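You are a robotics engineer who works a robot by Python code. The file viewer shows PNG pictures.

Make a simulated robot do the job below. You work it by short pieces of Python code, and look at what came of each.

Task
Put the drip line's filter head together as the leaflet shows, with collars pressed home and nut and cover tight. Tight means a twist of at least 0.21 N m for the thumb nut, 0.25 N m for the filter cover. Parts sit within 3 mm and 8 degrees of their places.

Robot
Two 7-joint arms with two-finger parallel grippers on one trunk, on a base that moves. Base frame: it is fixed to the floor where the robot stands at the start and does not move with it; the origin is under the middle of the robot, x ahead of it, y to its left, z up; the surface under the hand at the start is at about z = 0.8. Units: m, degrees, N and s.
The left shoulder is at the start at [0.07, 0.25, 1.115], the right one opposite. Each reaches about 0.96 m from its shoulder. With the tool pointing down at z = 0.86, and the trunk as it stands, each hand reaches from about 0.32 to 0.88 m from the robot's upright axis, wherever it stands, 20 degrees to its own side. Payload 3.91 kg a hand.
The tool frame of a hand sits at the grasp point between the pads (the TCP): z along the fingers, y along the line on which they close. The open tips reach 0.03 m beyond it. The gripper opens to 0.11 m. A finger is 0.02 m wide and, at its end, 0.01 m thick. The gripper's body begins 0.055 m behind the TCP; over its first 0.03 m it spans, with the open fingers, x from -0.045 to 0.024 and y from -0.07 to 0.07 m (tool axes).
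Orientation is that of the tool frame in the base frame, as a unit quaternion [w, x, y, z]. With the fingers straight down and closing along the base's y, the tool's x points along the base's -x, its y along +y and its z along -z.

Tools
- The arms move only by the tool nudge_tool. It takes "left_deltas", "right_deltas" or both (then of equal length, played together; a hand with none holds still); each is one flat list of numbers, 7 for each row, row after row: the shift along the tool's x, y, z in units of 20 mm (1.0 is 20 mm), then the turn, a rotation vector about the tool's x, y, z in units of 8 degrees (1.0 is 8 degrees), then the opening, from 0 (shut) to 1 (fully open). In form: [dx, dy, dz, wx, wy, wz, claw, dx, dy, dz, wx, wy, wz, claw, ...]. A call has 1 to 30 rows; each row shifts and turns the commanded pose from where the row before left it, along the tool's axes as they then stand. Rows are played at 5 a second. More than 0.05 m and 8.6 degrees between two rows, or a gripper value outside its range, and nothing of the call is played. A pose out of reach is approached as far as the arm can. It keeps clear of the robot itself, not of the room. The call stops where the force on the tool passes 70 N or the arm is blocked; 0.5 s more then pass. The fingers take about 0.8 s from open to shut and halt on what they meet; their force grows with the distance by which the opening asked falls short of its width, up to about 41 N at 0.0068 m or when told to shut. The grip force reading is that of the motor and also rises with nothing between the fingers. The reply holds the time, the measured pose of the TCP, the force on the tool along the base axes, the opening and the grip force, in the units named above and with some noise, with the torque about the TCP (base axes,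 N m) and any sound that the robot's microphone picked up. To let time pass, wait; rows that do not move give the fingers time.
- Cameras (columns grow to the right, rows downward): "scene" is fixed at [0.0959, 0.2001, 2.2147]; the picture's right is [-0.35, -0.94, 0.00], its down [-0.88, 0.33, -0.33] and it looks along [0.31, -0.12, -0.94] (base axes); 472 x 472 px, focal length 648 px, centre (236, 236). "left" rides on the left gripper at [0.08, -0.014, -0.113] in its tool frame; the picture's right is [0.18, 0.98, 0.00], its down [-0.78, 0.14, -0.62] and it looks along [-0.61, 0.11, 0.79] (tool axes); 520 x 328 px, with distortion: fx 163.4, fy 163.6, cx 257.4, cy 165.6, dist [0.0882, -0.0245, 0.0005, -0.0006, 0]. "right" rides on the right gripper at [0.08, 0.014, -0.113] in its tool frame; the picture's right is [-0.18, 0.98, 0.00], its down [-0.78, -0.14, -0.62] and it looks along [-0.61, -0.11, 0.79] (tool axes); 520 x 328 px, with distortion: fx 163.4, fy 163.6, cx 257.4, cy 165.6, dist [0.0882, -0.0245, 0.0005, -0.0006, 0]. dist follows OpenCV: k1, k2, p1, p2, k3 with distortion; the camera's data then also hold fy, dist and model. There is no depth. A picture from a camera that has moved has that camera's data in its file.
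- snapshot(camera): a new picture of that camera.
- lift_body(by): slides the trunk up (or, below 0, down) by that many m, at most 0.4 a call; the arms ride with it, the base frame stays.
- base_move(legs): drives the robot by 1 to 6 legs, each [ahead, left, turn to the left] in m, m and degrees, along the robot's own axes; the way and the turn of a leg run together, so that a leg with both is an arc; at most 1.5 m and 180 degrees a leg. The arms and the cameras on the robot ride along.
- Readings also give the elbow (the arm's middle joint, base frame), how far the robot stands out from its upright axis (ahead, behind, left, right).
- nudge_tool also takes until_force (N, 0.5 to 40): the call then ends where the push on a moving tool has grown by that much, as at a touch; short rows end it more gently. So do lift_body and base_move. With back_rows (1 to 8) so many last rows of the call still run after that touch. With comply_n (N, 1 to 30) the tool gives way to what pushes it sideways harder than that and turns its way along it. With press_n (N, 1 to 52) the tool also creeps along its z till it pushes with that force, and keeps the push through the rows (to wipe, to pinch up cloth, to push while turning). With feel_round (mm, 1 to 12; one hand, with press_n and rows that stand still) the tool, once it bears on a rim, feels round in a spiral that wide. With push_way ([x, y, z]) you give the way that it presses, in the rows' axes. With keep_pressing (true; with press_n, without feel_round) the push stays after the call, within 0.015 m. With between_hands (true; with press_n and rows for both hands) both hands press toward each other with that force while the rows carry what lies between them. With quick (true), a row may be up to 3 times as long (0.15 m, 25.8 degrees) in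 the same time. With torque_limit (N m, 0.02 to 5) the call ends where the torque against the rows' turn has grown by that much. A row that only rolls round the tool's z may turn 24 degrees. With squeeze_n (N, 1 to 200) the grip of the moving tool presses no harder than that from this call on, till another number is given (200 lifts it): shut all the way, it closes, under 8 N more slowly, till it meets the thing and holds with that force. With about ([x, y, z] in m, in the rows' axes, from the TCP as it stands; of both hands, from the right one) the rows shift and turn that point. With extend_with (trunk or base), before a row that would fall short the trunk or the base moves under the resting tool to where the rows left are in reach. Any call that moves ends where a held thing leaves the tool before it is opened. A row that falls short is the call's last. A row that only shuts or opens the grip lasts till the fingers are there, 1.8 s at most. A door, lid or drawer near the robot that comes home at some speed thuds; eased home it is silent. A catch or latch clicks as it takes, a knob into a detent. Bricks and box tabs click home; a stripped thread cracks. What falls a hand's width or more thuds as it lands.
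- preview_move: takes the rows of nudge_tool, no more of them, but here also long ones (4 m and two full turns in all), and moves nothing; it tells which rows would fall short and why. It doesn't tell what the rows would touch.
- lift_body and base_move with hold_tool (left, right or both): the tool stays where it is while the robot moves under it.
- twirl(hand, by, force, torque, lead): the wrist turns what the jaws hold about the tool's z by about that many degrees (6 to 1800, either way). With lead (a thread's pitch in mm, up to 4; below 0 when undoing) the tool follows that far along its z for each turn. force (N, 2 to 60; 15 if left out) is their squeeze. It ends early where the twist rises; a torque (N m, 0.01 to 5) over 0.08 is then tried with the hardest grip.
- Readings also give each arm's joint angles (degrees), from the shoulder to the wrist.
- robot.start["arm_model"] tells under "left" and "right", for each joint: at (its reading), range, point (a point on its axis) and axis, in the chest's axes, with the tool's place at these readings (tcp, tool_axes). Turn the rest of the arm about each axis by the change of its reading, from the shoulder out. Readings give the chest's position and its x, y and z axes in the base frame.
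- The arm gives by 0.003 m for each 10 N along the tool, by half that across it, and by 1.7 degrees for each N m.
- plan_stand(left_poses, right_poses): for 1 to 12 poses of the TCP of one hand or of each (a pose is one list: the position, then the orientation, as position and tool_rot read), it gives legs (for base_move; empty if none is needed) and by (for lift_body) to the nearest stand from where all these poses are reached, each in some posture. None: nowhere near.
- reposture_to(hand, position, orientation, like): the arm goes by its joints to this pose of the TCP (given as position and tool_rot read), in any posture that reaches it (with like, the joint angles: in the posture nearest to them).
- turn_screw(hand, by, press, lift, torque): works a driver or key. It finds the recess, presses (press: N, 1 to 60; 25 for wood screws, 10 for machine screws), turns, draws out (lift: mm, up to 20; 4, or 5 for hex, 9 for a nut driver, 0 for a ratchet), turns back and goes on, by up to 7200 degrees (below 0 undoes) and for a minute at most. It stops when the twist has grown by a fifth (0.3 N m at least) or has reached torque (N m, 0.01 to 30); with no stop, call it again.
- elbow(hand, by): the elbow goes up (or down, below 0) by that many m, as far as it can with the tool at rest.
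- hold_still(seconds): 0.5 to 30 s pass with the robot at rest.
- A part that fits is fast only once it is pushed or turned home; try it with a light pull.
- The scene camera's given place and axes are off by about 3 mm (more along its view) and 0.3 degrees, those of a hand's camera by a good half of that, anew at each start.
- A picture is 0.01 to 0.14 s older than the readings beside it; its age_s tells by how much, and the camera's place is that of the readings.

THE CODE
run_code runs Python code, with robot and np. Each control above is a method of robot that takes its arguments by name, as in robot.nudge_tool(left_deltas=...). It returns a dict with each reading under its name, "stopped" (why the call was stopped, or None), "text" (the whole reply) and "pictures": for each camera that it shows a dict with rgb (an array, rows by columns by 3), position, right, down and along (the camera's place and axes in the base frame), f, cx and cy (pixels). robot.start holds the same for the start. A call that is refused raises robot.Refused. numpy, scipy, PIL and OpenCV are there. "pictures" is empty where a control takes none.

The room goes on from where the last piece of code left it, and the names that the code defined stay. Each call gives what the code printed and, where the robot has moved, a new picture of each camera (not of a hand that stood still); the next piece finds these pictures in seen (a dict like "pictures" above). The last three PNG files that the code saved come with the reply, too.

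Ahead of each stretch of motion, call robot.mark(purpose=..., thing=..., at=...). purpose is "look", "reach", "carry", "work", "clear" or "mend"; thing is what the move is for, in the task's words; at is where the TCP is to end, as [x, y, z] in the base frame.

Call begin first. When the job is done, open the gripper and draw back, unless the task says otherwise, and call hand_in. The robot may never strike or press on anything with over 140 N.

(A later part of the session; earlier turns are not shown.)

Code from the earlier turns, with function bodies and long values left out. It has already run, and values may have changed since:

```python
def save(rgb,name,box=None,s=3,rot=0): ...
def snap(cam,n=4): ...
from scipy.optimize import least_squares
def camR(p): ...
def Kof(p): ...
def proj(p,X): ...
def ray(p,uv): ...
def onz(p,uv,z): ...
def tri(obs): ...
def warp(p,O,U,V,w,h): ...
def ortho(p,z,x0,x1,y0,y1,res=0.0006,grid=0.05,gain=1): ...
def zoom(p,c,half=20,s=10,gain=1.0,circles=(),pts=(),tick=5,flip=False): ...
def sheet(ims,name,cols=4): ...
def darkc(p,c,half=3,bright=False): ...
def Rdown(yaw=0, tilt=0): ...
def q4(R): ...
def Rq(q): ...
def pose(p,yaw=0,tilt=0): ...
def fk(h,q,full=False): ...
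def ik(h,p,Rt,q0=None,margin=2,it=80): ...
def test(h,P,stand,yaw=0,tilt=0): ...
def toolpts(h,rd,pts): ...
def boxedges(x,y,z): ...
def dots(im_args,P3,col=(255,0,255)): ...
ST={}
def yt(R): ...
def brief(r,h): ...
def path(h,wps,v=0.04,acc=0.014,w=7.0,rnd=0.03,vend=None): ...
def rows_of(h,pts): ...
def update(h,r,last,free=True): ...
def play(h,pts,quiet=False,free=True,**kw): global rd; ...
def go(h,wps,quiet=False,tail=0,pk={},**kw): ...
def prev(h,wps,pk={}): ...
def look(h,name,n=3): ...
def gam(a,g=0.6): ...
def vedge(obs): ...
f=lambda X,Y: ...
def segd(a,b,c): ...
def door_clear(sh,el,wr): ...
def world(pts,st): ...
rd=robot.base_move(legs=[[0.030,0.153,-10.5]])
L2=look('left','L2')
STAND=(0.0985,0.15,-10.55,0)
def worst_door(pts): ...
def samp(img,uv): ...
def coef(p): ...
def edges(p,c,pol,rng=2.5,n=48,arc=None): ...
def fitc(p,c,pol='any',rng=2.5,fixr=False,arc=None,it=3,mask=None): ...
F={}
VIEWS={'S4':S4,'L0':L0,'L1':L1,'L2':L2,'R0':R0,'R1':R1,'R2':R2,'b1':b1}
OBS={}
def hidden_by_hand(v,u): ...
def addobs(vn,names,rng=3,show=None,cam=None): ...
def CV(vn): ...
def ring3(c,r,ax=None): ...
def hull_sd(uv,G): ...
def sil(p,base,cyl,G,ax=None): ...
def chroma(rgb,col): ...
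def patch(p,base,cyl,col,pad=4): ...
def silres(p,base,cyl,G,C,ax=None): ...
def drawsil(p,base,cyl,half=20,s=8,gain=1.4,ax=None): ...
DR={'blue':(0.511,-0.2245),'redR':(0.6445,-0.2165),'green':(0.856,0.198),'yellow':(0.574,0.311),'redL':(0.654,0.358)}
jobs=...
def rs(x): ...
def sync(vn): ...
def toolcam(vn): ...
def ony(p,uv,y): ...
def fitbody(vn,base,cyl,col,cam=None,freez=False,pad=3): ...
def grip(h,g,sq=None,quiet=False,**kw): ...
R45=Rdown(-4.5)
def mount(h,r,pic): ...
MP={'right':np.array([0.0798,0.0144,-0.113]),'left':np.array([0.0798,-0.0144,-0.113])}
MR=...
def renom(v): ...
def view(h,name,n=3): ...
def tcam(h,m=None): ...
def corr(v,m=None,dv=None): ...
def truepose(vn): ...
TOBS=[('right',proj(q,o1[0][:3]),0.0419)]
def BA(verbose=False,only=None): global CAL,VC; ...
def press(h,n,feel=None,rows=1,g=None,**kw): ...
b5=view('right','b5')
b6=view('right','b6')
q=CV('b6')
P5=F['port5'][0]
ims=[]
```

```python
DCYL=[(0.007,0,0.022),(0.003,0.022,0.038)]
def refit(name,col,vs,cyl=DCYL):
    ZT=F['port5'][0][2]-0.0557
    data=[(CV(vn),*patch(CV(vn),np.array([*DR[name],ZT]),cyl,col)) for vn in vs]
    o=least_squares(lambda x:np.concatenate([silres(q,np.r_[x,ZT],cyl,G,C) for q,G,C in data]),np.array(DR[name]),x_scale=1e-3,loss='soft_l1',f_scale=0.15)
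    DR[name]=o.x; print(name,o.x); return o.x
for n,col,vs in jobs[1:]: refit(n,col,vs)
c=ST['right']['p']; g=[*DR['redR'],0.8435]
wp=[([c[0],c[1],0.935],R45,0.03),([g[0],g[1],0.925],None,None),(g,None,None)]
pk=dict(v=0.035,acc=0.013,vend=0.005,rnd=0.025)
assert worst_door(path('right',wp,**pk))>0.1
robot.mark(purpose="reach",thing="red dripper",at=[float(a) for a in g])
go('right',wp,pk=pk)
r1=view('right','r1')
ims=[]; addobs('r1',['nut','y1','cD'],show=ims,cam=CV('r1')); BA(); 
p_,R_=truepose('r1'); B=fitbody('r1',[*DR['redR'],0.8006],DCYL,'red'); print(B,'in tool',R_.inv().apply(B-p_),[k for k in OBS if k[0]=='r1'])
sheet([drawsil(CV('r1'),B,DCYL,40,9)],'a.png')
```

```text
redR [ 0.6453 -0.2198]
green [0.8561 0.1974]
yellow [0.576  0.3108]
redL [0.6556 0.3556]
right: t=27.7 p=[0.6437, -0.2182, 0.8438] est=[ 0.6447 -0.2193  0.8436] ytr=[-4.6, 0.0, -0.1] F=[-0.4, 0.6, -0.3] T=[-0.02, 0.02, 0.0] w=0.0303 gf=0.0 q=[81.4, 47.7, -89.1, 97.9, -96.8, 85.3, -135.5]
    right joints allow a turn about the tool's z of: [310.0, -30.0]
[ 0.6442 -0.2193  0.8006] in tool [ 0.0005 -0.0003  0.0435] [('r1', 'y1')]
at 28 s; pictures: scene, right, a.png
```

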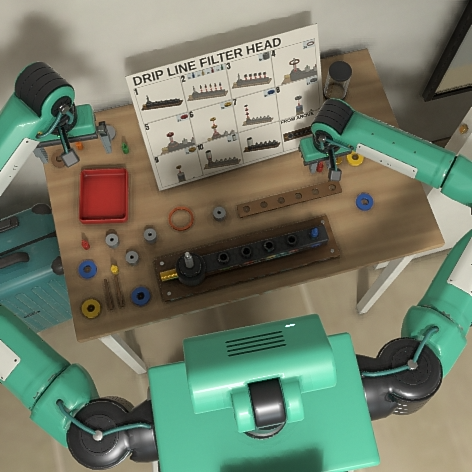

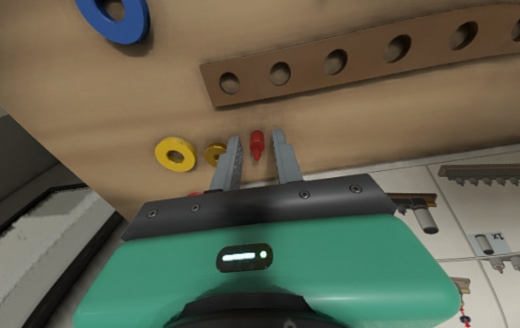

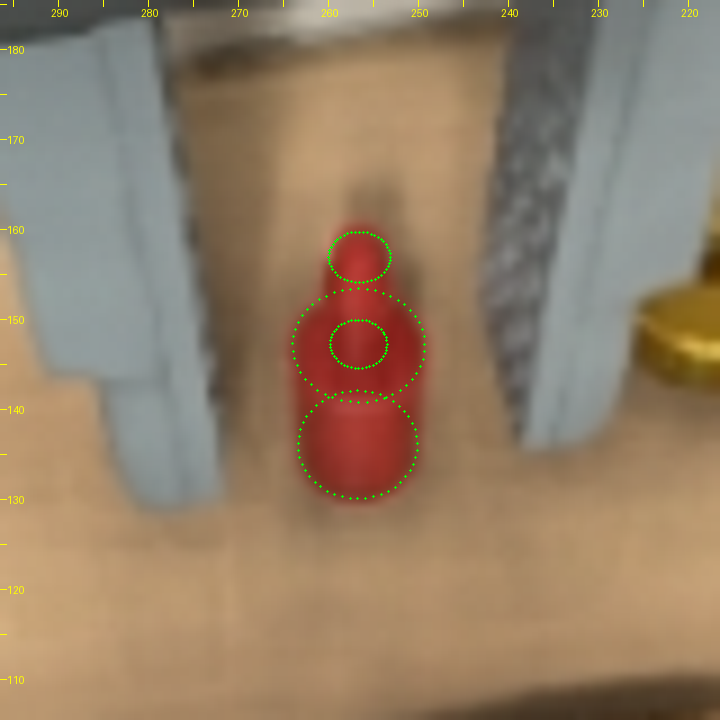

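```python
OFF={'right':R_.inv().apply(B-p_)*[1,0,1]}
sync('r1')
grip('right',0.0,25,quiet=True); print(rd['right_gripper_width']); assert 0.011<rd['right_gripper_width']<0.016
def carry_to(h,P,R,gap,zt,thing,via=None,pk=dict(v=0.035,acc=0.013,vend=0.004,rnd=0.025),g=None):
    tgt=np.array(P[:3])+[0,0,gap]-R.apply(OFF[h]); c=ST[h]['p']
    wp=[([c[0],c[1],zt],None,None)]+(via or [])+[([tgt[0],tgt[1],zt],R,None),(tgt,None,None)]
    if h=='right': assert worst_door(path(h,wp,**pk))>0.095
    robot.mark(purpose="carry",thing=thing,at=[float(a) for a in tgt]); return go(h,wp,pk=pk)
carry_to('right',F['port4'][0],R45,0.006,0.928,"red dripper")
view('right','r2')
def drip_err(h,vn,port,names,col):
    addobs(vn,names,cam=CV(vn)); BA(); sync(vn); q=CV(vn); p_,R_=truepose(vn); B0=p_+R_.apply(OFF[h])
    a=np.degrees(np.arctan2(*(q['position']-B0)[1::-1]))
    o1=fitc(q,[*B0,0.0072],'any',rng=1.5,fixr=True,arc=(a-50,a+50)); o3=fitc(q,[*F[port][0][:3],0.0077],'dark',rng=1.2,fixr=True,arc=(a-45,a+45))
    print([k[1] for k in OBS if k[0]==vn],'bottom',B0,'rim fit',o1,'hole',o3,np.array(F[port][0]))
    sheet([zoom(q,B0,28,12,2,circles=[[*B0,0.007],F[port][0]],flip=True),zoom(q,B0,28,12,2,flip=True)],'a.png')
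    e=np.array(F[port][0][:3])-B0; print('port-dripper',e); return e
e=drip_err('right','r2','port4',['port1','port2','port3','s3','s4','cD','cB','cC'],'red')
```

```text
sync right shift mm [-0.   0.4  0.5] ytr [-4.7, -0.0, -0.1]
0.0136
right: t=31.7 p=[0.4907, -0.0799, 0.906] est=[ 0.49   -0.0793  0.9059] ytr=[-4.4, 0.0, -0.1] F=[-0.3, 0.4, 0.7] T=[-0.03, -0.01, 0.02] w=0.0136 gf=25.5 q=[85.1, 45.0, -88.0, 129.4, -93.8, 91.2, -102.0]
    right joints allow a turn about the tool's z of: [270.0, -70.0]
sync right shift mm [ 0.2 -0.1 -0.2] ytr [-4.3, -0.0, -0.1]
['port1', 'port2', 'port3', 's4', 'cB'] bottom [ 0.4897 -0.0795  0.8622] rim fit (array([ 0.4893, -0.0794,  0.8622,  0.0072]), 0.00274609414444205, 47) hole (array([ 0.489 , -0.079 ,  0.8564,  0.0077]), 0.10221942827998122, 48) [ 0.4892 -0.079   0.8564  0.0075]
port-dripper [-0.0005  0.0004 -0.0058]
at 32 s; pictures: scene, right, a.png
```

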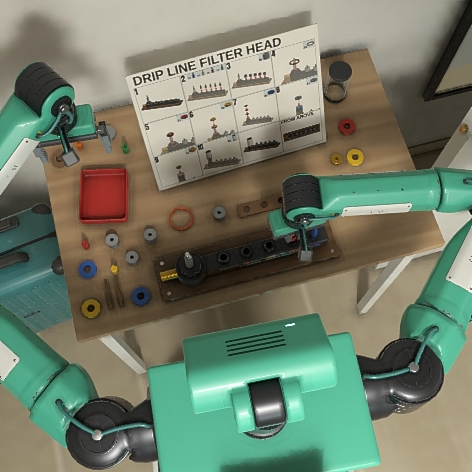

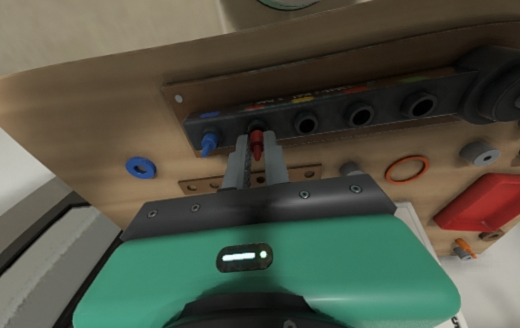

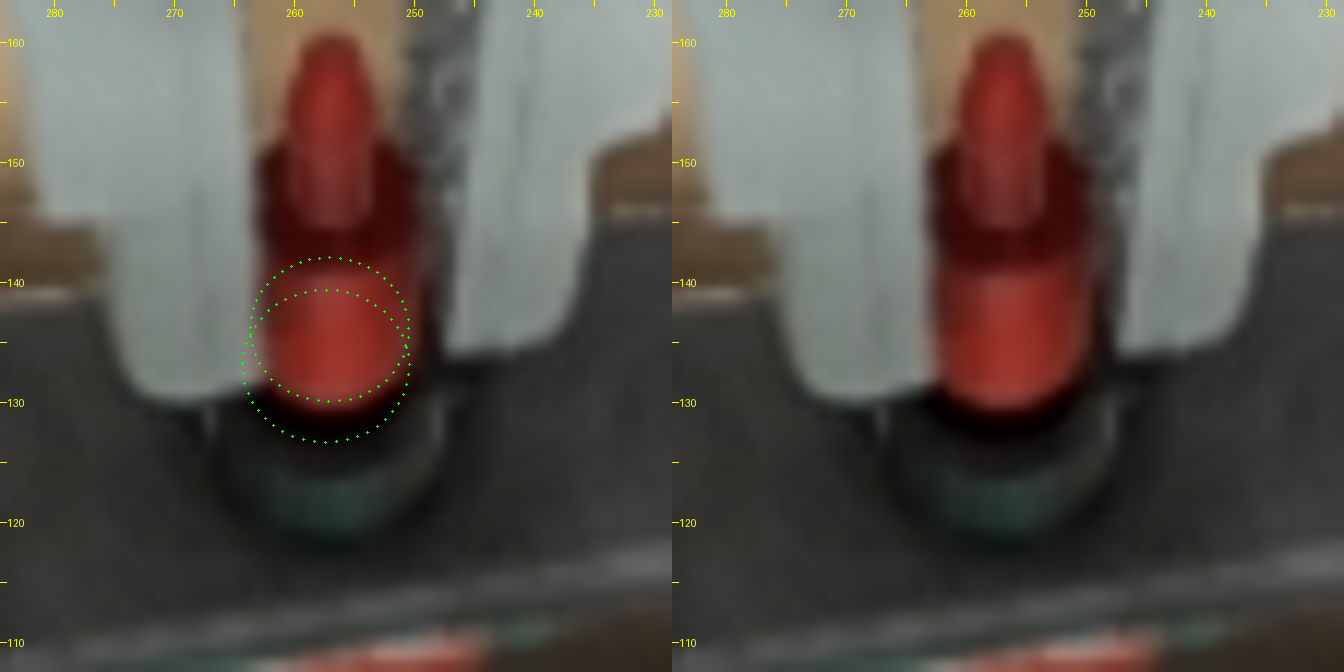

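```python
def lower(h,d,depth,thing,f=5,first=0.002,step=0.004,**kw):
    c=ST[h]['p']; d=np.array([d[0],d[1],0]); n=max(1,int(np.ceil((depth-first)/step)))
    robot.mark(purpose="carry",thing=thing,at=[float(a) for a in c+d+[0,0,-depth]])
    r=play(h,[(c+d+[0,0,-z],ST[h]['R'],ST[h]['g']) for z in np.linspace(first,depth,n+1)],until_force=f,**kw)
    print('went down',round(c[2]-r[h+'_position'][2],4)); return r
lower('right',[-0.0004,0.0004],0.0185,"red dripper")
view('right','r3'); addobs('r3',['port1','port2','port3','s4','cB'],cam=CV('r3')); BA(); sync('r3')
print('bottom at',ST['right']['p']+ST['right']['R'].apply(OFF['right']))
sheet([zoom(VIEWS['r3'],(257,135),40,9,2,flip=True)],'a.png')
```

```text
right: t=33.0 p=[0.4894, -0.0804, 0.9009] est=[ 0.4894 -0.0804  0.9009] ytr=[-4.4, 0.0, 0.0] F=[-0.4, 0.7, 1.2] T=[0.04, 0.02, -0.01] w=0.0136 gf=25.2 q=[84.6, 45.0, -88.2, 129.3, -94.5, 91.0, -102.1]
    right joints allow a turn about the tool's z of: [270.0, -70.0] | stopped in row 4 (right hand): the force on the tool changed by as much as was asked; the commanded pose now lies on the row's line, as far along as the tool got
went down 0.0047
sync right shift mm [0.8 1.3 0.2] ytr [-4.3, -0.0, -0.1]
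bottom at [ 0.4896 -0.0791  0.8576]
at 33 s; pictures: scene, right, a.png
```

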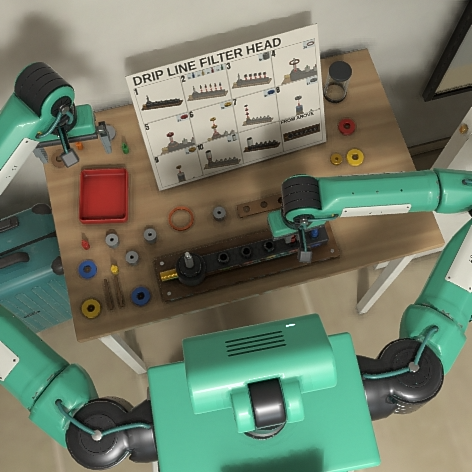

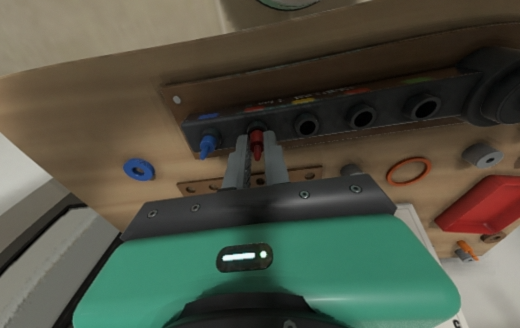

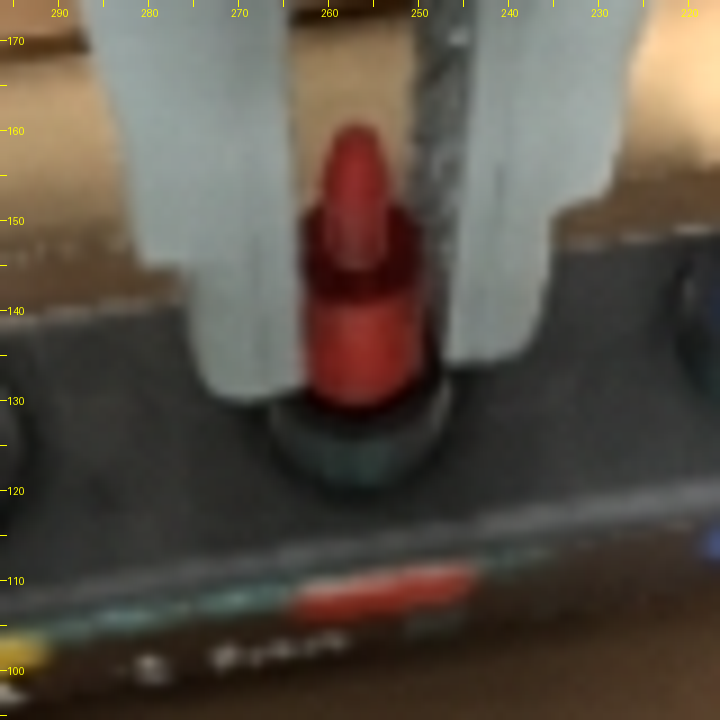

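```python
t_=tcam('right'); OFF['right']=onz(t_,proj(t_,OFF['right']),OFF['right'][2]+0.0015); print(OFF['right'])
e=np.array(F['port4'][0][:3])-(ST['right']['p']+ST['right']['R'].apply(OFF['right'])); print(e)
lower('right',e,0.0135,"red dripper",first=0.0,step=0.003)
view('right','r4'); addobs('r4',['port1','port2','port3','s4','cB'],cam=CV('r4')); BA(); sync('r4')
print('bottom at',ST['right']['p']+ST['right']['R'].apply(OFF['right']))
sheet([zoom(VIEWS['r4'],(257,135),40,9,2,flip=True)],'a.png')
```

```text
[-0.0003 -0.0001  0.045 ]
[-0.0012  0.0002  0.0003]
right: t=35.0 p=[0.4895, -0.0785, 0.8904] est=[ 0.4895 -0.0785  0.8904] ytr=[-4.4, 0.0, -0.1] F=[0.4, -0.1, 0.1] T=[0.01, 0.01, -0.02] w=0.0136 gf=25.1 q=[83.4, 45.0, -88.9, 129.4, -96.1, 90.3, -102.0]
    right joints allow a turn about the tool's z of: [270.0, -70.0] | stopped in row 6 (right hand): the force on the tool changed by as much as was asked; the commanded pose now lies on the row's line, as far along as the tool got
went down 0.0107
sync right shift mm [-0.5 -0.6 -0.3] ytr [-4.3, -0.0, -0.1]
bottom at [ 0.4892 -0.0794  0.8451]
at 35 s; pictures: scene, right, a.png
```

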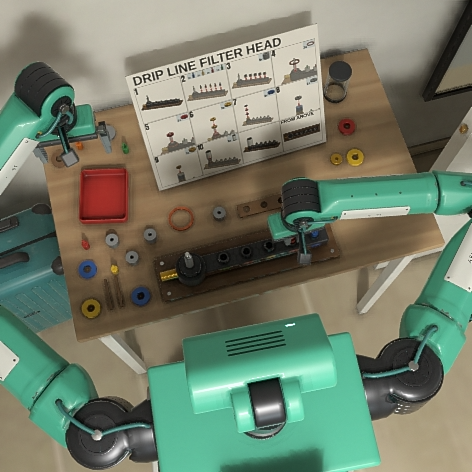

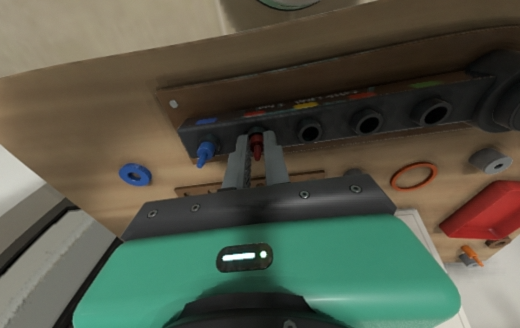

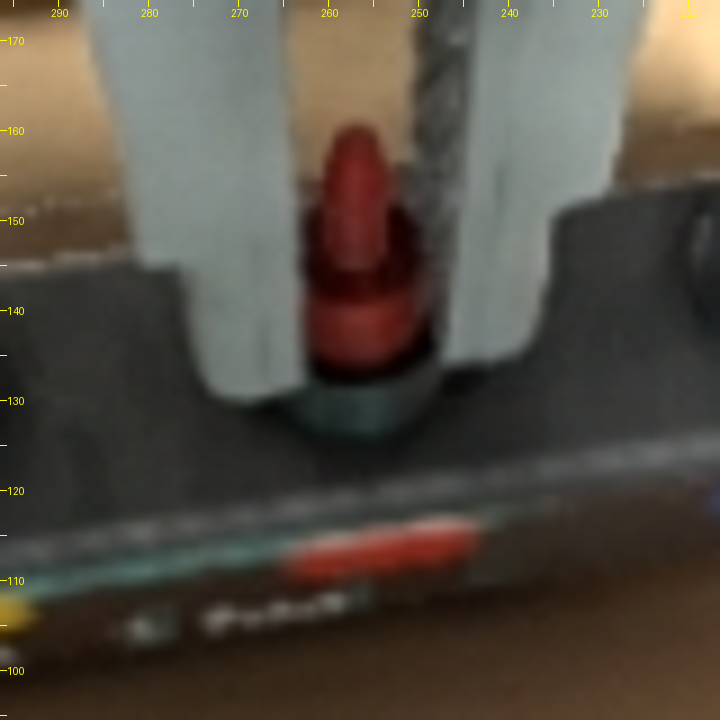

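```python
ZT=F['port5'][0][2]-0.0572
S0c,R0c,L0c=CV('S0'),CV('R0'),CV('L0')
TL,_=tri([(S0c,(124.8,76.7)),(R0c,(480.1,236.7))]); BL,_=tri([(S0c,(159,190.3)),(R0c,(403.7,93.5)),(L0c,(215.5,125))]); BR,_=tri([(S0c,(325.7,141.5)),(R0c,(225.7,119)),(L0c,(31,84.5))])
print(TL,BL,BR)
def boxpts(x,y,z,st=0.008):
    g=[np.linspace(a[0],a[1],max(2,int(abs(a[1]-a[0])/st)+1)) for a in (x,y,z)]; return np.stack(np.meshgrid(*g),-1).reshape(-1,3)
def hand_model(h,w):
    s=1 if h=='right' else -1; M={}
    M['body']=np.vstack([boxpts((-0.045,0.024),(-0.058,0.058),(-0.055,-0.115)),boxpts((-0.02,0.02),(-w/2-0.018,w/2+0.018),(-0.05,-0.07))])
    M['fing']=np.vstack([boxpts((-0.01,0.01),(k*w/2,k*(w/2+0.01)),(0.03,0.005),0.004) for k in (1,-1)]+[boxpts((-0.012,0.012),(k*w/2,k*(w/2+0.018)),(0.005,-0.055),0.005) for k in (1,-1)])
    M['wrist']=np.vstack([ring3([0,0,z],0.04) for z in np.linspace(-0.115,-0.17,6)])
    M['cam']=np.vstack([MP[h]+MR[h].apply(boxpts((-0.015,0.015),(-0.015,0.015),(0.003,-0.03),0.006)),np.linspace([0.03,0.006*s,-0.135],[0.09,0.016*s,-0.135],8)])
    return M
def d_leaf(X):
    u=BR-BL; v=TL-BL; a=np.clip((X-BL)@u/(u@u),0,1); b=np.clip((X-BL)@v/(v@v),0,1)
    return np.linalg.norm(X-(BL+a[:,None]*u+b[:,None]*v),axis=1)-0.004
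SP=np.array([0.5115,0.1508])
def d_spindle(X): return np.hypot(np.clip(np.linalg.norm(X[:,:2]-SP,axis=1)-0.007,0,None),np.clip(X[:,2]-0.948,0,None))
def clear(h,pts,fn):
    out={}
    for p_,R_,g in pts:
        for k,X in hand_model(h,max(g,0.012)).items(): out[k]=min(out.get(k,9),fn(p_+R_.apply(X)).min())
        out['j6']=min(out.get('j6',9),fn((p_-R_.apply([0,0,0.19]))[None])[0]-0.06)
    return {k:round(float(v),3) for k,v in out.items()}
gx,gy=refit('green','green',['L0','L1','L2','S0'])
for yaw,tilt in [(0,0),(10,0),(0,-15),(20,-15),(20,-25),(45,-15),(45,-25),(70,-15),(70,-20),(90,-15),(90,-20),(90,-25),(120,-20),(150,-15),(180,0)]:
    R_=Rdown(yaw,tilt); p_=np.array([gx,gy,0.819])-R_.apply([0,0,0.025]); q,e,_=test('left',p_,STAND,yaw,tilt)
    print(yaw,tilt,clear('left',[(p_,R_,0.03)],d_leaf),'up',clear('left',[(p_+[0,0,z],R_,0.014) for z in (0.02,0.04,0.06)],d_leaf),np.round(q[3:]),round(e,3))
sheet([zoom(L2,(205,115),(50,55),7,1.2,flip=True)],'a.png')
```

```text
[0.8745 0.1482 1.0648] [0.726  0.1544 0.8053] [ 0.706  -0.2632  0.8043]
green [0.8555 0.197 ]
0 0 {'body': 0.011, 'fing': 0.053, 'wrist': 0.005, 'cam': 0.025, 'j6': -0.016} up {'body': -0.003, 'fing': 0.03, 'wrist': 0.004, 'cam': 0.033, 'j6': -0.014} [  64.  -90.   81. -130.] 0.0
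10 0 {'body': 0.018, 'fing': 0.058, 'wrist': 0.005, 'cam': 0.015, 'j6': -0.016} up {'body': -0.003, 'fing': 0.032, 'wrist': 0.004, 'cam': 0.024, 'j6': -0.014} [  64.  -90.   81. -120.] 0.0
0 -15 {'body': 0.043, 'fing': 0.071, 'wrist': 0.031, 'cam': 0.014, 'j6': 0.006} up {'body': 0.013, 'fing': 0.045, 'wrist': 0.013, 'cam': 0.017, 'j6': -0.003} [  44.  -79.   93. -142.] 0.0
20 -15 {'body': 0.055, 'fing': 0.081, 'wrist': 0.041, 'cam': -0.003, 'j6': 0.019} up {'body': 0.028, 'fing': 0.053, 'wrist': 0.027, 'cam': 0.002, 'j6': 0.012} [  47.  -77.   90. -123.] 0.0
20 -25 {'body': 0.079, 'fing': 0.094, 'wrist': 0.069, 'cam': 0.0, 'j6': 0.051} up {'body': 0.051, 'fing': 0.067, 'wrist': 0.048, 'cam': 0.003, 'j6': 0.04} [  31.  -71.   98. -132.] 0.0
45 -15 {'body': 0.066, 'fing': 0.084, 'wrist': 0.05, 'cam': -0.004, 'j6': 0.031} up {'body': 0.044, 'fing': 0.062, 'wrist': 0.036, 'cam': -0.003, 'j6': 0.027} [ 54. -77.  84. -96.] 0.0
45 -25 {'body': 0.086, 'fing': 0.094, 'wrist': 0.075, 'cam': 0.006, 'j6': 0.066} up {'body': 0.064, 'fing': 0.072, 'wrist': 0.059, 'cam': -0.002, 'j6': 0.058} [  46.  -69.   88. -103.] 0.0
70 -15 {'body': 0.06, 'fing': 0.073, 'wrist': 0.051, 'cam': -0.002, 'j6': 0.038} up {'body': 0.05, 'fing': 0.059, 'wrist': 0.041, 'cam': -0.004, 'j6': 0.037} [ 62. -81.  78. -68.] 0.0
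70 -20 {'body': 0.067, 'fing': 0.079, 'wrist': 0.063, 'cam': -0.0, 'j6': 0.056} up {'body': 0.057, 'fing': 0.062, 'wrist': 0.053, 'cam': -0.004, 'j6': 0.054} [ 60. -78.  78. -71.] 0.0
90 -15 {'body': 0.041, 'fing': 0.062, 'wrist': 0.047, 'cam': 0.01, 'j6': 0.04} up {'body': 0.039, 'fing': 0.051, 'wrist': 0.042, 'cam': -0.003, 'j6': 0.04} [ 67. -86.  74. -45.] 0.0
90 -20 {'body': 0.048, 'fing': 0.068, 'wrist': 0.059, 'cam': 0.013, 'j6': 0.058} up {'body': 0.046, 'fing': 0.055, 'wrist': 0.054, 'cam': -0.004, 'j6': 0.058} [ 68. -84.  72. -47.] 0.0
90 -25 {'body': 0.055, 'fing': 0.072, 'wrist': 0.071, 'cam': 0.017, 'j6': 0.075} up {'body': 0.054, 'fing': 0.057, 'wrist': 0.067, 'cam': 0.007, 'j6': 0.075} [ 69. -82.  70. -50.] 0.0
120 -20 {'body': 0.023, 'fing': 0.051, 'wrist': 0.047, 'cam': 0.03, 'j6': 0.05} up {'body': 0.017, 'fing': 0.044, 'wrist': 0.046, 'cam': 0.009, 'j6': 0.053} [ 77. -96.  66.  -9.] 0.0
150 -15 {'body': -0.001, 'fing': 0.041, 'wrist': 0.021, 'cam': 0.048, 'j6': 0.021} up {'body': -0.004, 'fing': 0.031, 'wrist': 0.021, 'cam': 0.029, 'j6': 0.026} [  78. -103.   70.   28.] 0.0
180 0 {'body': -0.002, 'fing': 0.053, 'wrist': 0.005, 'cam': 0.071, 'j6': -0.016} up {'body': -0.003, 'fing': 0.03, 'wrist': 0.004, 'cam': 0.055, 'j6': -0.014} [  67. -162.  -34. -170.] 0.373
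at 35 s; pictures: a.png
```

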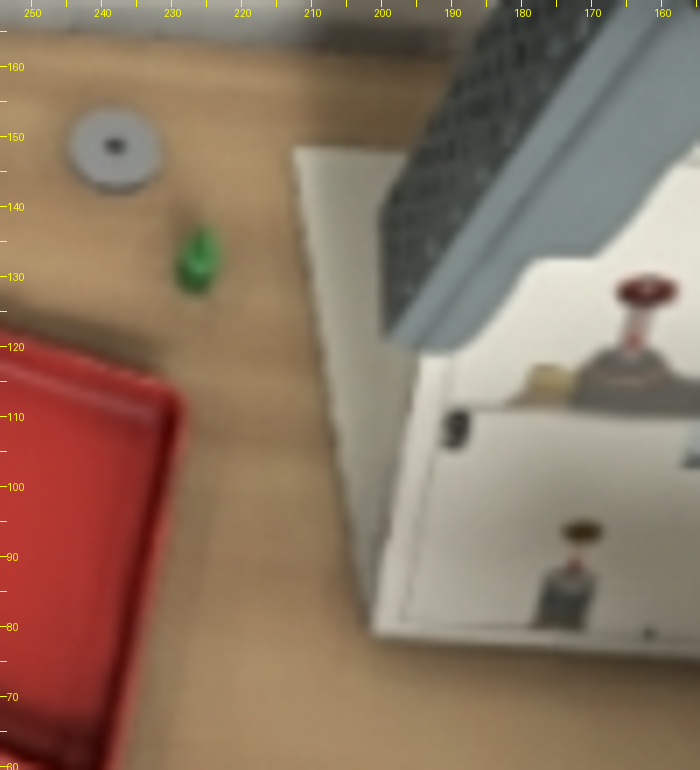

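```python
def play2(ptsL,ptsR,**kw):
    global rd
    n=max(len(ptsL),len(ptsR)); assert n<=30,n
    ptsL=ptsL+[ptsL[-1]]*(n-len(ptsL)); ptsR=ptsR+[ptsR[-1]]*(n-len(ptsR))
    rd=robot.nudge_tool(left_deltas=rows_of('left',ptsL),right_deltas=rows_of('right',ptsR),**kw)
    update('left',rd,ptsL[-1]); update('right',rd,ptsR[-1]); brief(rd,'left'); brief(rd,'right'); return rd
RG=Rdown(105,-18); tipG=np.array([gx,gy,ZT+0.0145]); pG=tipG-RG.apply([0,0,0.03])
pre=pG-RG.apply([0,0,0.045])+[0,0.008,0]
ptsL=path('left',[([0.82,0.30,1.0],Rdown(70,-13),0.04),(pre,RG,0.03)],v=0.04,w=7.5,rnd=0.06)
print(len(ptsL),clear('left',ptsL,d_leaf),clear('left',[(pre+(pG-pre)*k,RG,0.03) for k in (0,0.5,1)],d_leaf))
print(robot.preview_move(left_deltas=rows_of('left',ptsL))['text'])
```

```text
19 {'body': 0.052, 'fing': 0.065, 'wrist': 0.07, 'cam': 0.014, 'j6': 0.076} {'body': 0.033, 'fing': 0.058, 'wrist': 0.051, 'cam': 0.014, 'j6': 0.05}
every row is in reach
at 35 s; pictures: scene
```

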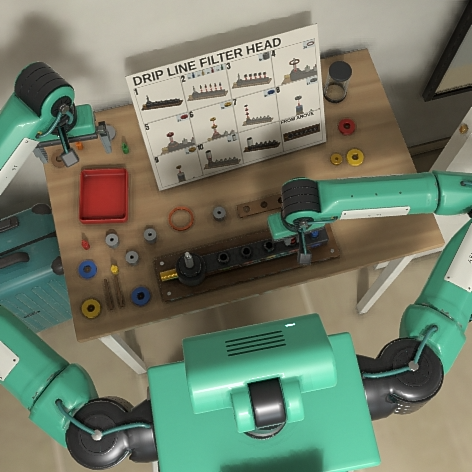

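```python
pre=pG-RG.apply([0,0,0.035])+[0,0.022,0]
ptsL=path('left',[([0.82,0.31,1.0],Rdown(70,-13),0.04),(pre,RG,0.03)],v=0.04,w=7.5,rnd=0.06)
print(len(ptsL),clear('left',ptsL,d_leaf),clear('left',[(pre+(pG-pre)*k,RG,0.03) for k in (0,0.5,1)],d_leaf))
robot.mark(purpose="clear",thing="red dripper",at=[float(a) for a in ST['right']['p']])
grip('right',0.03,quiet=True)
c=ST['right']['p']
ptsR=path('right',[([c[0],c[1],0.95],R45,None),([0.54,-0.22,0.97],None,0.046)],v=0.025,acc=0.01)
assert worst_door(ptsR)>0.1
robot.mark(purpose="reach",thing="green dripper",at=[float(a) for a in pre])
play2(ptsL,ptsR)
g1=view('left','g1'); rp=view('right','rp1')
ims=[]
addobs('g1',['grey','cE','cA','cB'],show=ims,cam=CV('g1')); addobs('rp1',['port1','port2','port3','s3','s4','cD','cB','b1','y1','nut'],show=ims,cam=CV('rp1')); BA(True)
p_,R_=truepose('g1'); B=fitbody('g1',[gx,gy,ZT],DCYL,'green'); print(B,[k for k in OBS if k[0]=='g1'])
sheet([drawsil(CV('g1'),B,DCYL,40,9),zoom(snap('scene',4),(115,140),60,6)],'a.png')
```

```text
19 {'body': 0.063, 'fing': 0.077, 'wrist': 0.081, 'cam': 0.025, 'j6': 0.085} {'body': 0.033, 'fing': 0.058, 'wrist': 0.051, 'cam': 0.022, 'j6': 0.05}
left: t=40.3 p=[0.8486, 0.2374, 0.8781] est=[0.8495 0.2379 0.8768] ytr=[105.0, -18.3, -0.1] F=[0.0, 0.1, -0.3] T=[0.0, -0.02, -0.01] w=0.0311 gf=0.1 q=[84.7, 39.7, -91.1, 77.6, -84.6, 68.3, -28.4]
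    left joints allow a turn about the tool's z of: [140.0, -200.0] | right joints allow a turn about the tool's z of: [300.0, -40.0]
right: t=40.3 p=[0.54, -0.222, 0.9715] est=[ 0.54   -0.2207  0.9705] ytr=[-4.8, -0.0, 0.1] F=[-0.1, 0.0, -0.2] T=[0.04, 0.03, -0.02] w=0.0462 gf=0.1 q=[88.3, 60.0, -81.9, 118.3, -87.7, 96.0, -127.4]
    left joints allow a turn about the tool's z of: [140.0, -200.0] | right joints allow a turn about the tool's z of: [300.0, -40.0]
chi2 75.3 n 212 it 6
scene mm [-0.45 -1.51  4.24] deg [0.03 0.06 0.21] sd [2.2 2.3 1.5]
left mm [-0.55  0.48  0.41] deg [-0.07 -0.17  0.03] sd [0.7 0.8 0.8]
right mm [ 0.38 -1.2   0.19] deg [-0.08  0.1  -0.03] sd [0.4 0.8 0.7]
r2 [-0.29  0.16  0.12] [0.01 0.03 0.04]
r3 [0.65 0.48 0.33] [-0.03 -0.01  0.04]
r4 [-0.27  0.18 -0.46] [0.01 0.   0.03]
rp1 [ 0.01  0.23 -0.76] [-0.   -0.01  0.02]
b1[0.5302, -0.2846, 0.805] b2[0.6016, 0.3683, 0.8063] b3[0.5003, 0.2755, 0.8043] cA[0.6439, 0.295, 0.8214] cB[0.6251, 0.2103, 0.8214] cC[0.5884, 0.2653, 0.8214] cD[0.6196, 0.0446, 0.8214] cE[0.9538, 0.3196, 0.8214] grey[0.9175, 0.2256, 0.805] nut[0.653, -0.2655, 0.8122] port1[0.5048, 0.0761, 0.8565] port2[0.4998, 0.0244, 0.8565] port3[0.4949, -0.0274, 0.8565] port4[0.49, -0.079, 0.8564] port5[0.485, -0.1308, 0.8565] s1[0.5531, 0.2071, 0.8119] s2[0.4814, 0.214, 0.8119] s3[0.5172, -0.1713, 0.8119] s4[0.4456, -0.1644, 0.8119] y1[0.6439, -0.3117, 0.8059] y2[0.5124, 0.3863, 0.8085]
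[0.8566 0.1974 0.7992] [('g1', 'grey'), ('g1', 'cB')]
at 40 s; pictures: scene, right, left, a.png
```

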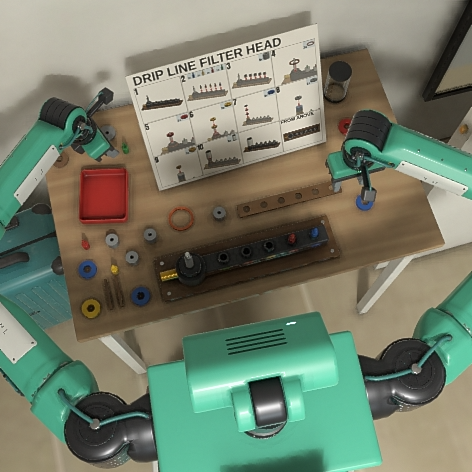

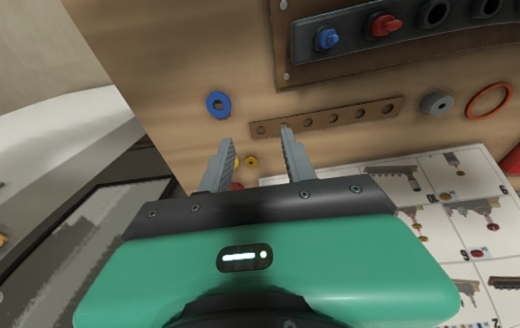

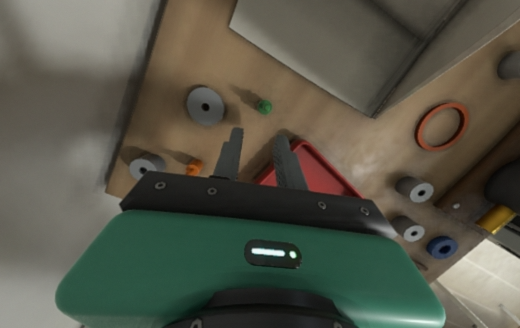

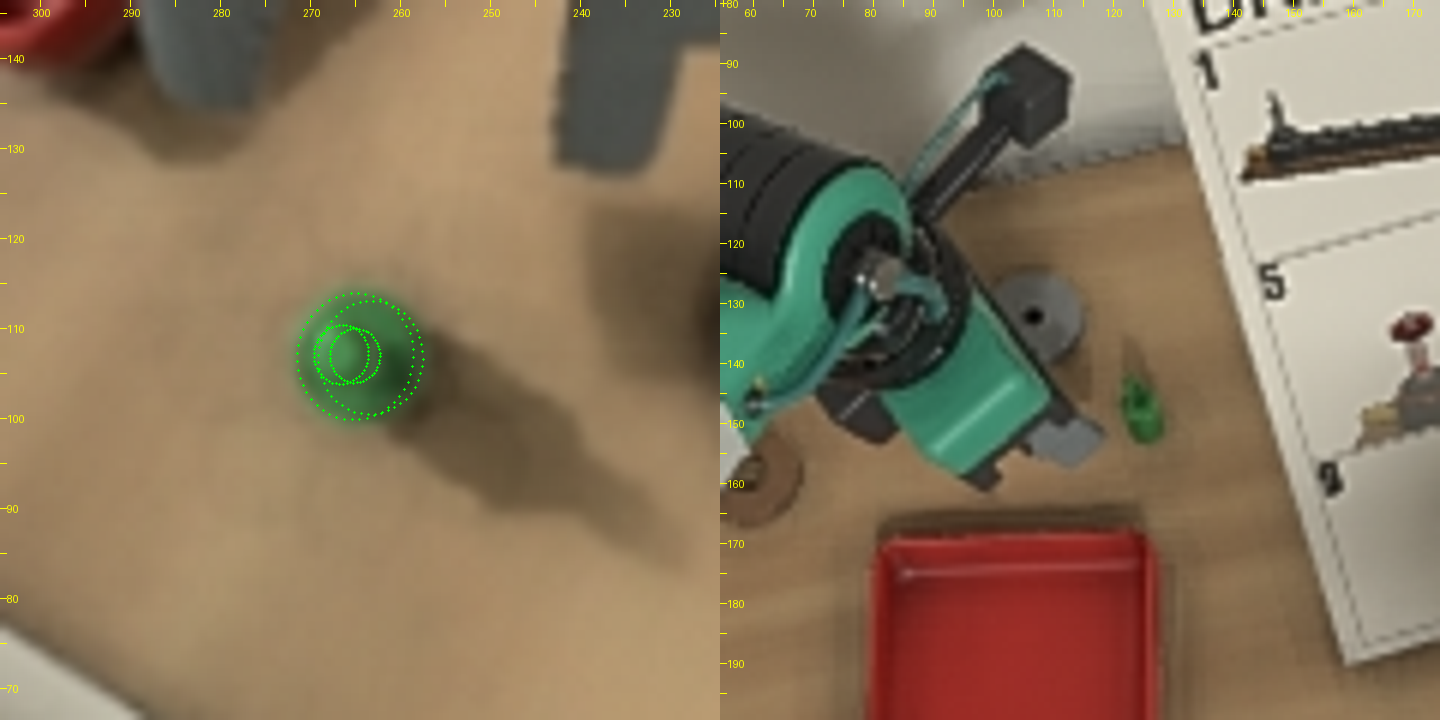

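```python
sync('g1'); sync('rp1')
ZT=F['port5'][0][2]-0.0572
pG=np.array([B[0],B[1],ZT+0.0145])-RG.apply([0,0,0.03])
robot.mark(purpose="reach",thing="green dripper",at=[float(a) for a in pG])
go('left',[(pG-RG.apply([0.004,0,0.016]),RG,0.03),(pG,None,None)],pk=dict(v=0.02,acc=0.008,vend=0.004))
g2=view('left','g2'); ims=[]
addobs('g2',['grey','cE','cA','cB','cD'],show=ims,cam=CV('g2')); BA()
p_,R_=truepose('g2'); B=fitbody('g2',[B[0],B[1],ZT],DCYL,'green'); print(B,'in tool',R_.inv().apply(B-p_),'want',RG.inv().apply([0,0,-0.0145])+[0,0,0.03],[k for k in OBS if k[0]=='g2'])
sheet([drawsil(CV('g2'),B,DCYL,40,9),zoom(snap('scene',4),(115,140),60,6)],'a.png')
```

```text
sync left shift mm [-0.2  0.1  0.8] ytr [104.9, -18.3, -0.1]
sync right shift mm [-0.6 -0.5  0. ] ytr [-4.8, 0.0, 0.1]
left: t=41.8 p=[0.8547, 0.2064, 0.8415] est=[0.8543 0.2063 0.8421] ytr=[105.0, -17.6, 0.0] F=[0.1, 0.3, 0.3] T=[-0.01, 0.0, 0.01] w=0.0311 gf=0.1 q=[83.3, 35.1, -92.3, 73.9, -85.7, 66.6, -27.4]
    left joints allow a turn about the tool's z of: [140.0, -200.0]
[0.8568 0.1978 0.7993] in tool [-0.0039  0.0006  0.0435] want [-0.0045  0.      0.0438] [('g2', 'grey'), ('g2', 'cB')]
at 42 s; pictures: scene, left, a.png
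```

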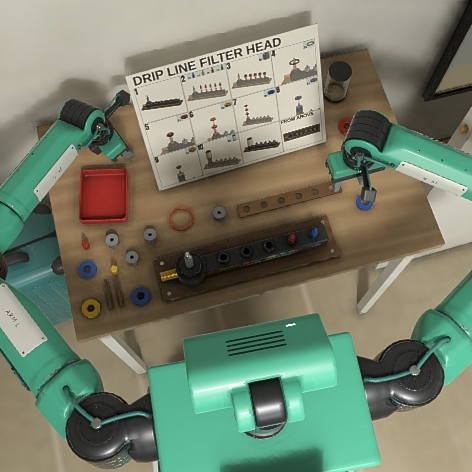

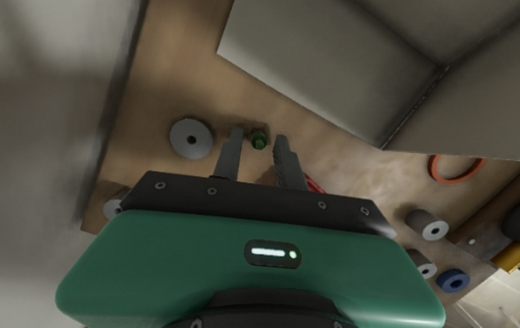

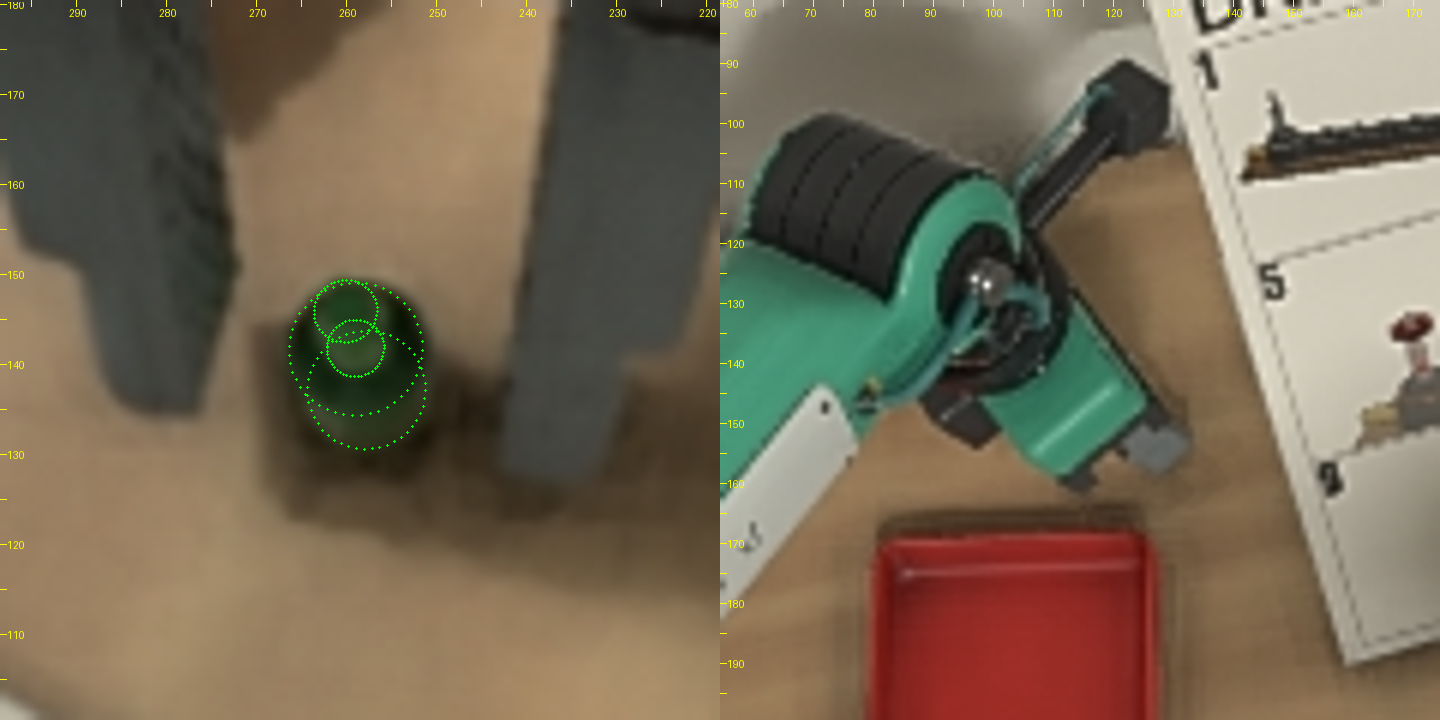

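```python
sync('g2'); p_,R_=truepose('g2'); OFF['left']=R_.inv().apply(B-p_)*[1,0,1]; tiltG=yt(R_)[1]
RP=Rdown(-12,tiltG); tgt=np.array(F['port1'][0][:3])+[0,0,0.006]-RP.apply(OFF['left']); c=ST['left']['p']
wp=[(c+[-0.003,0.03,0.06],None,None),([0.70,0.26,0.95],Rdown(50,tiltG),None),([0.58,0.085,0.94],RP,None),([tgt[0],tgt[1],0.928],None,None),(tgt,None,None)]
pk=dict(v=0.04,acc=0.013,vend=0.004,rnd=0.05,w=7.8)
pts=path('left',wp,**pk); pts=[(a,b,0.014) for a,b,_ in pts]; print(len(pts),clear('left',pts,d_leaf),clear('left',pts+[(tgt-[0,0,0.018],RP,0.03)],d_spindle))
print(robot.preview_move(left_deltas=rows_of('left',pts))['text'])
```

```text
sync left shift mm [ 0.7  0.6 -0.2] ytr [104.9, -17.5, -0.0]
23 {'body': 0.036, 'fing': 0.066, 'wrist': 0.054, 'cam': 0.016, 'j6': 0.054} {'body': 0.014, 'fing': 0.035, 'wrist': 0.071, 'cam': 0.098, 'j6': 0.096}
every row is in reach
at 42 s; pictures: scene
```

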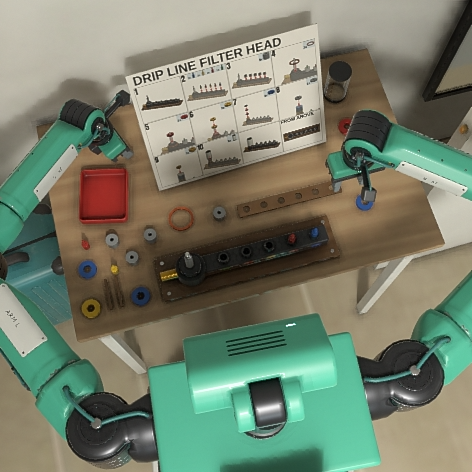

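```python
robot.mark(purpose="reach",thing="green dripper",at=[float(a) for a in ST['left']['p']])
grip('left',0.0,25); assert 0.011<rd['left_gripper_width']<0.016
RP=Rdown(-25,tiltG); tgt=np.array(F['port1'][0][:3])+[0,0,0.006]-RP.apply(OFF['left']); c=ST['left']['p']
wp=[(c+[0,0.012,0.022],None,None),(c+[-0.01,0.06,0.07],None,None),([0.70,0.27,0.95],Rdown(50,tiltG),None),([0.59,0.085,0.94],Rdown(-15,tiltG),None),([tgt[0],tgt[1],0.928],RP,None),(tgt,None,None)]
pts=path('left',wp,**pk); ca,cb=clear('left',pts,d_leaf),clear('left',pts+[(tgt-[0,0,0.018],RP,0.03)],d_spindle); print(len(pts),ca,cb)
assert min(ca.values())>0.018 and min(cb.values())>0.014
robot.mark(purpose="carry",thing="green dripper",at=[float(a) for a in tgt])
play('left',pts)
view('left','g3')
e=drip_err('left','g3','port1',['port2','port3','s1','s2','s3','s4','cD','cB','cC'],'green')
```

```text
left: t=42.9 p=[0.8559, 0.207, 0.842] est=[0.8551 0.207  0.8419] ytr=[104.9, -17.3, 0.2] F=[-0.3, -0.1, -0.1] T=[0.01, 0.0, 0.0] w=0.0137 gf=23.9 q=[83.3, 34.9, -92.3, 73.7, -85.6, 66.9, -27.5]
    left_mean force: [0.08, 0.0, -0.08] | right_mean force: [0.09, -0.04, -0.03] | left joints allow a turn about the tool's z of: [140.0, -200.0]
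24 {'body': 0.037, 'fing': 0.067, 'wrist': 0.055, 'cam': 0.02, 'j6': 0.054} {'body': 0.024, 'fing': 0.036, 'wrist': 0.078, 'cam': 0.093, 'j6': 0.102}
left: t=48.0 p=[0.5116, 0.0712, 0.9048] est=[0.5132 0.0719 0.905 ] ytr=[-24.8, -17.5, -0.2] F=[-0.6, -0.2, 0.5] T=[-0.03, 0.0, -0.01] w=0.0137 gf=24.6 q=[85.8, 18.4, -89.7, 108.6, -77.3, 94.2, -103.3]
    left joints allow a turn about the tool's z of: [70.0, -320.0]
sync left shift mm [ 0.2 -0.9  0.4] ytr [-24.7, -17.4, -0.1]
['port2', 'port3', 's2', 's3', 's4', 'cB', 'cC'] bottom [0.5049 0.0748 0.8627] rim fit (array([0.5056, 0.0748, 0.8627, 0.0072]), 0.09894605548175943, 40) hole (array([0.5047, 0.0762, 0.8566, 0.0077]), 0.1793623018499677, 48) [0.5049 0.0765 0.8566 0.0075]
port-dripper [ 0.      0.0017 -0.0061]
at 48 s; pictures: scene, left, a.png
```

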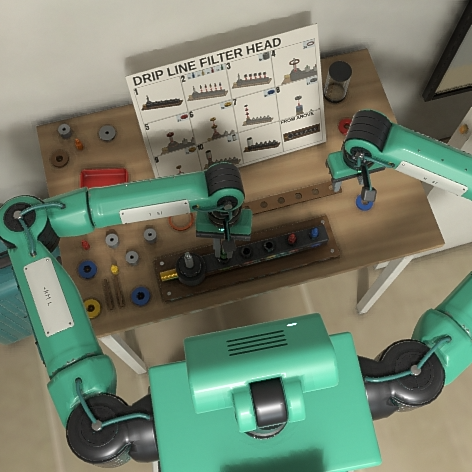

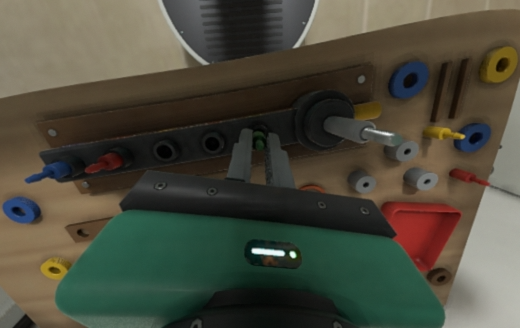

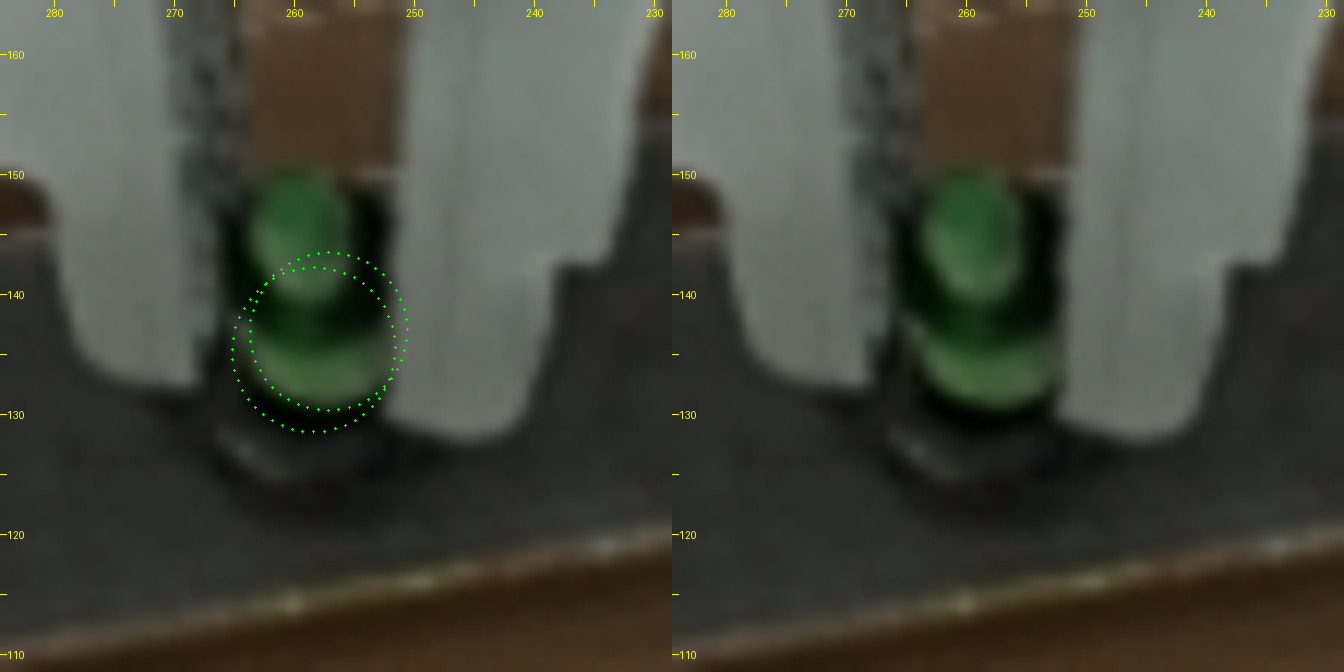

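```python
TOBS.append(('left',proj(CV('g3'),[0.5056,0.0748,0.8627]),OFF['left'][2]))
lower('left',[-0.0005,0.0016],0.0195,"green dripper",first=0.001)
view('left','g4'); addobs('g4',['port2','port3','s1','s2','s3','s4','cB','cC'],cam=CV('g4')); BA(); sync('g4')
print('bottom at',ST['left']['p']+ST['left']['R'].apply(OFF['left']),F['port1'][0])
sheet([zoom(VIEWS['g4'],(257,135),40,9,2,flip=True)],'a.png')
```

```text
left: t=49.5 p=[0.5131, 0.0731, 0.8979] est=[0.5131 0.0731 0.8979] ytr=[-24.8, -17.5, -0.2] F=[0.2, 0.5, 0.6] T=[-0.01, 0.0, 0.0] w=0.0137 gf=24.3 q=[85.2, 18.6, -90.2, 108.8, -78.1, 93.8, -103.4]
    left joints allow a turn about the tool's z of: [70.0, -320.0] | stopped in row 5 (left hand): the force on the tool changed by as much as was asked; the commanded pose now lies on the row's line, as far along as the tool got
went down 0.0075
sync left shift mm [-0.3 -0.6  0.6] ytr [-24.7, -17.4, -0.1]
bottom at [0.5043 0.0763 0.8558] [0.5047805248545086, 0.0765157616332591, 0.8566270005182985, 0.0075]
at 49 s; pictures: scene, left, a.png
```

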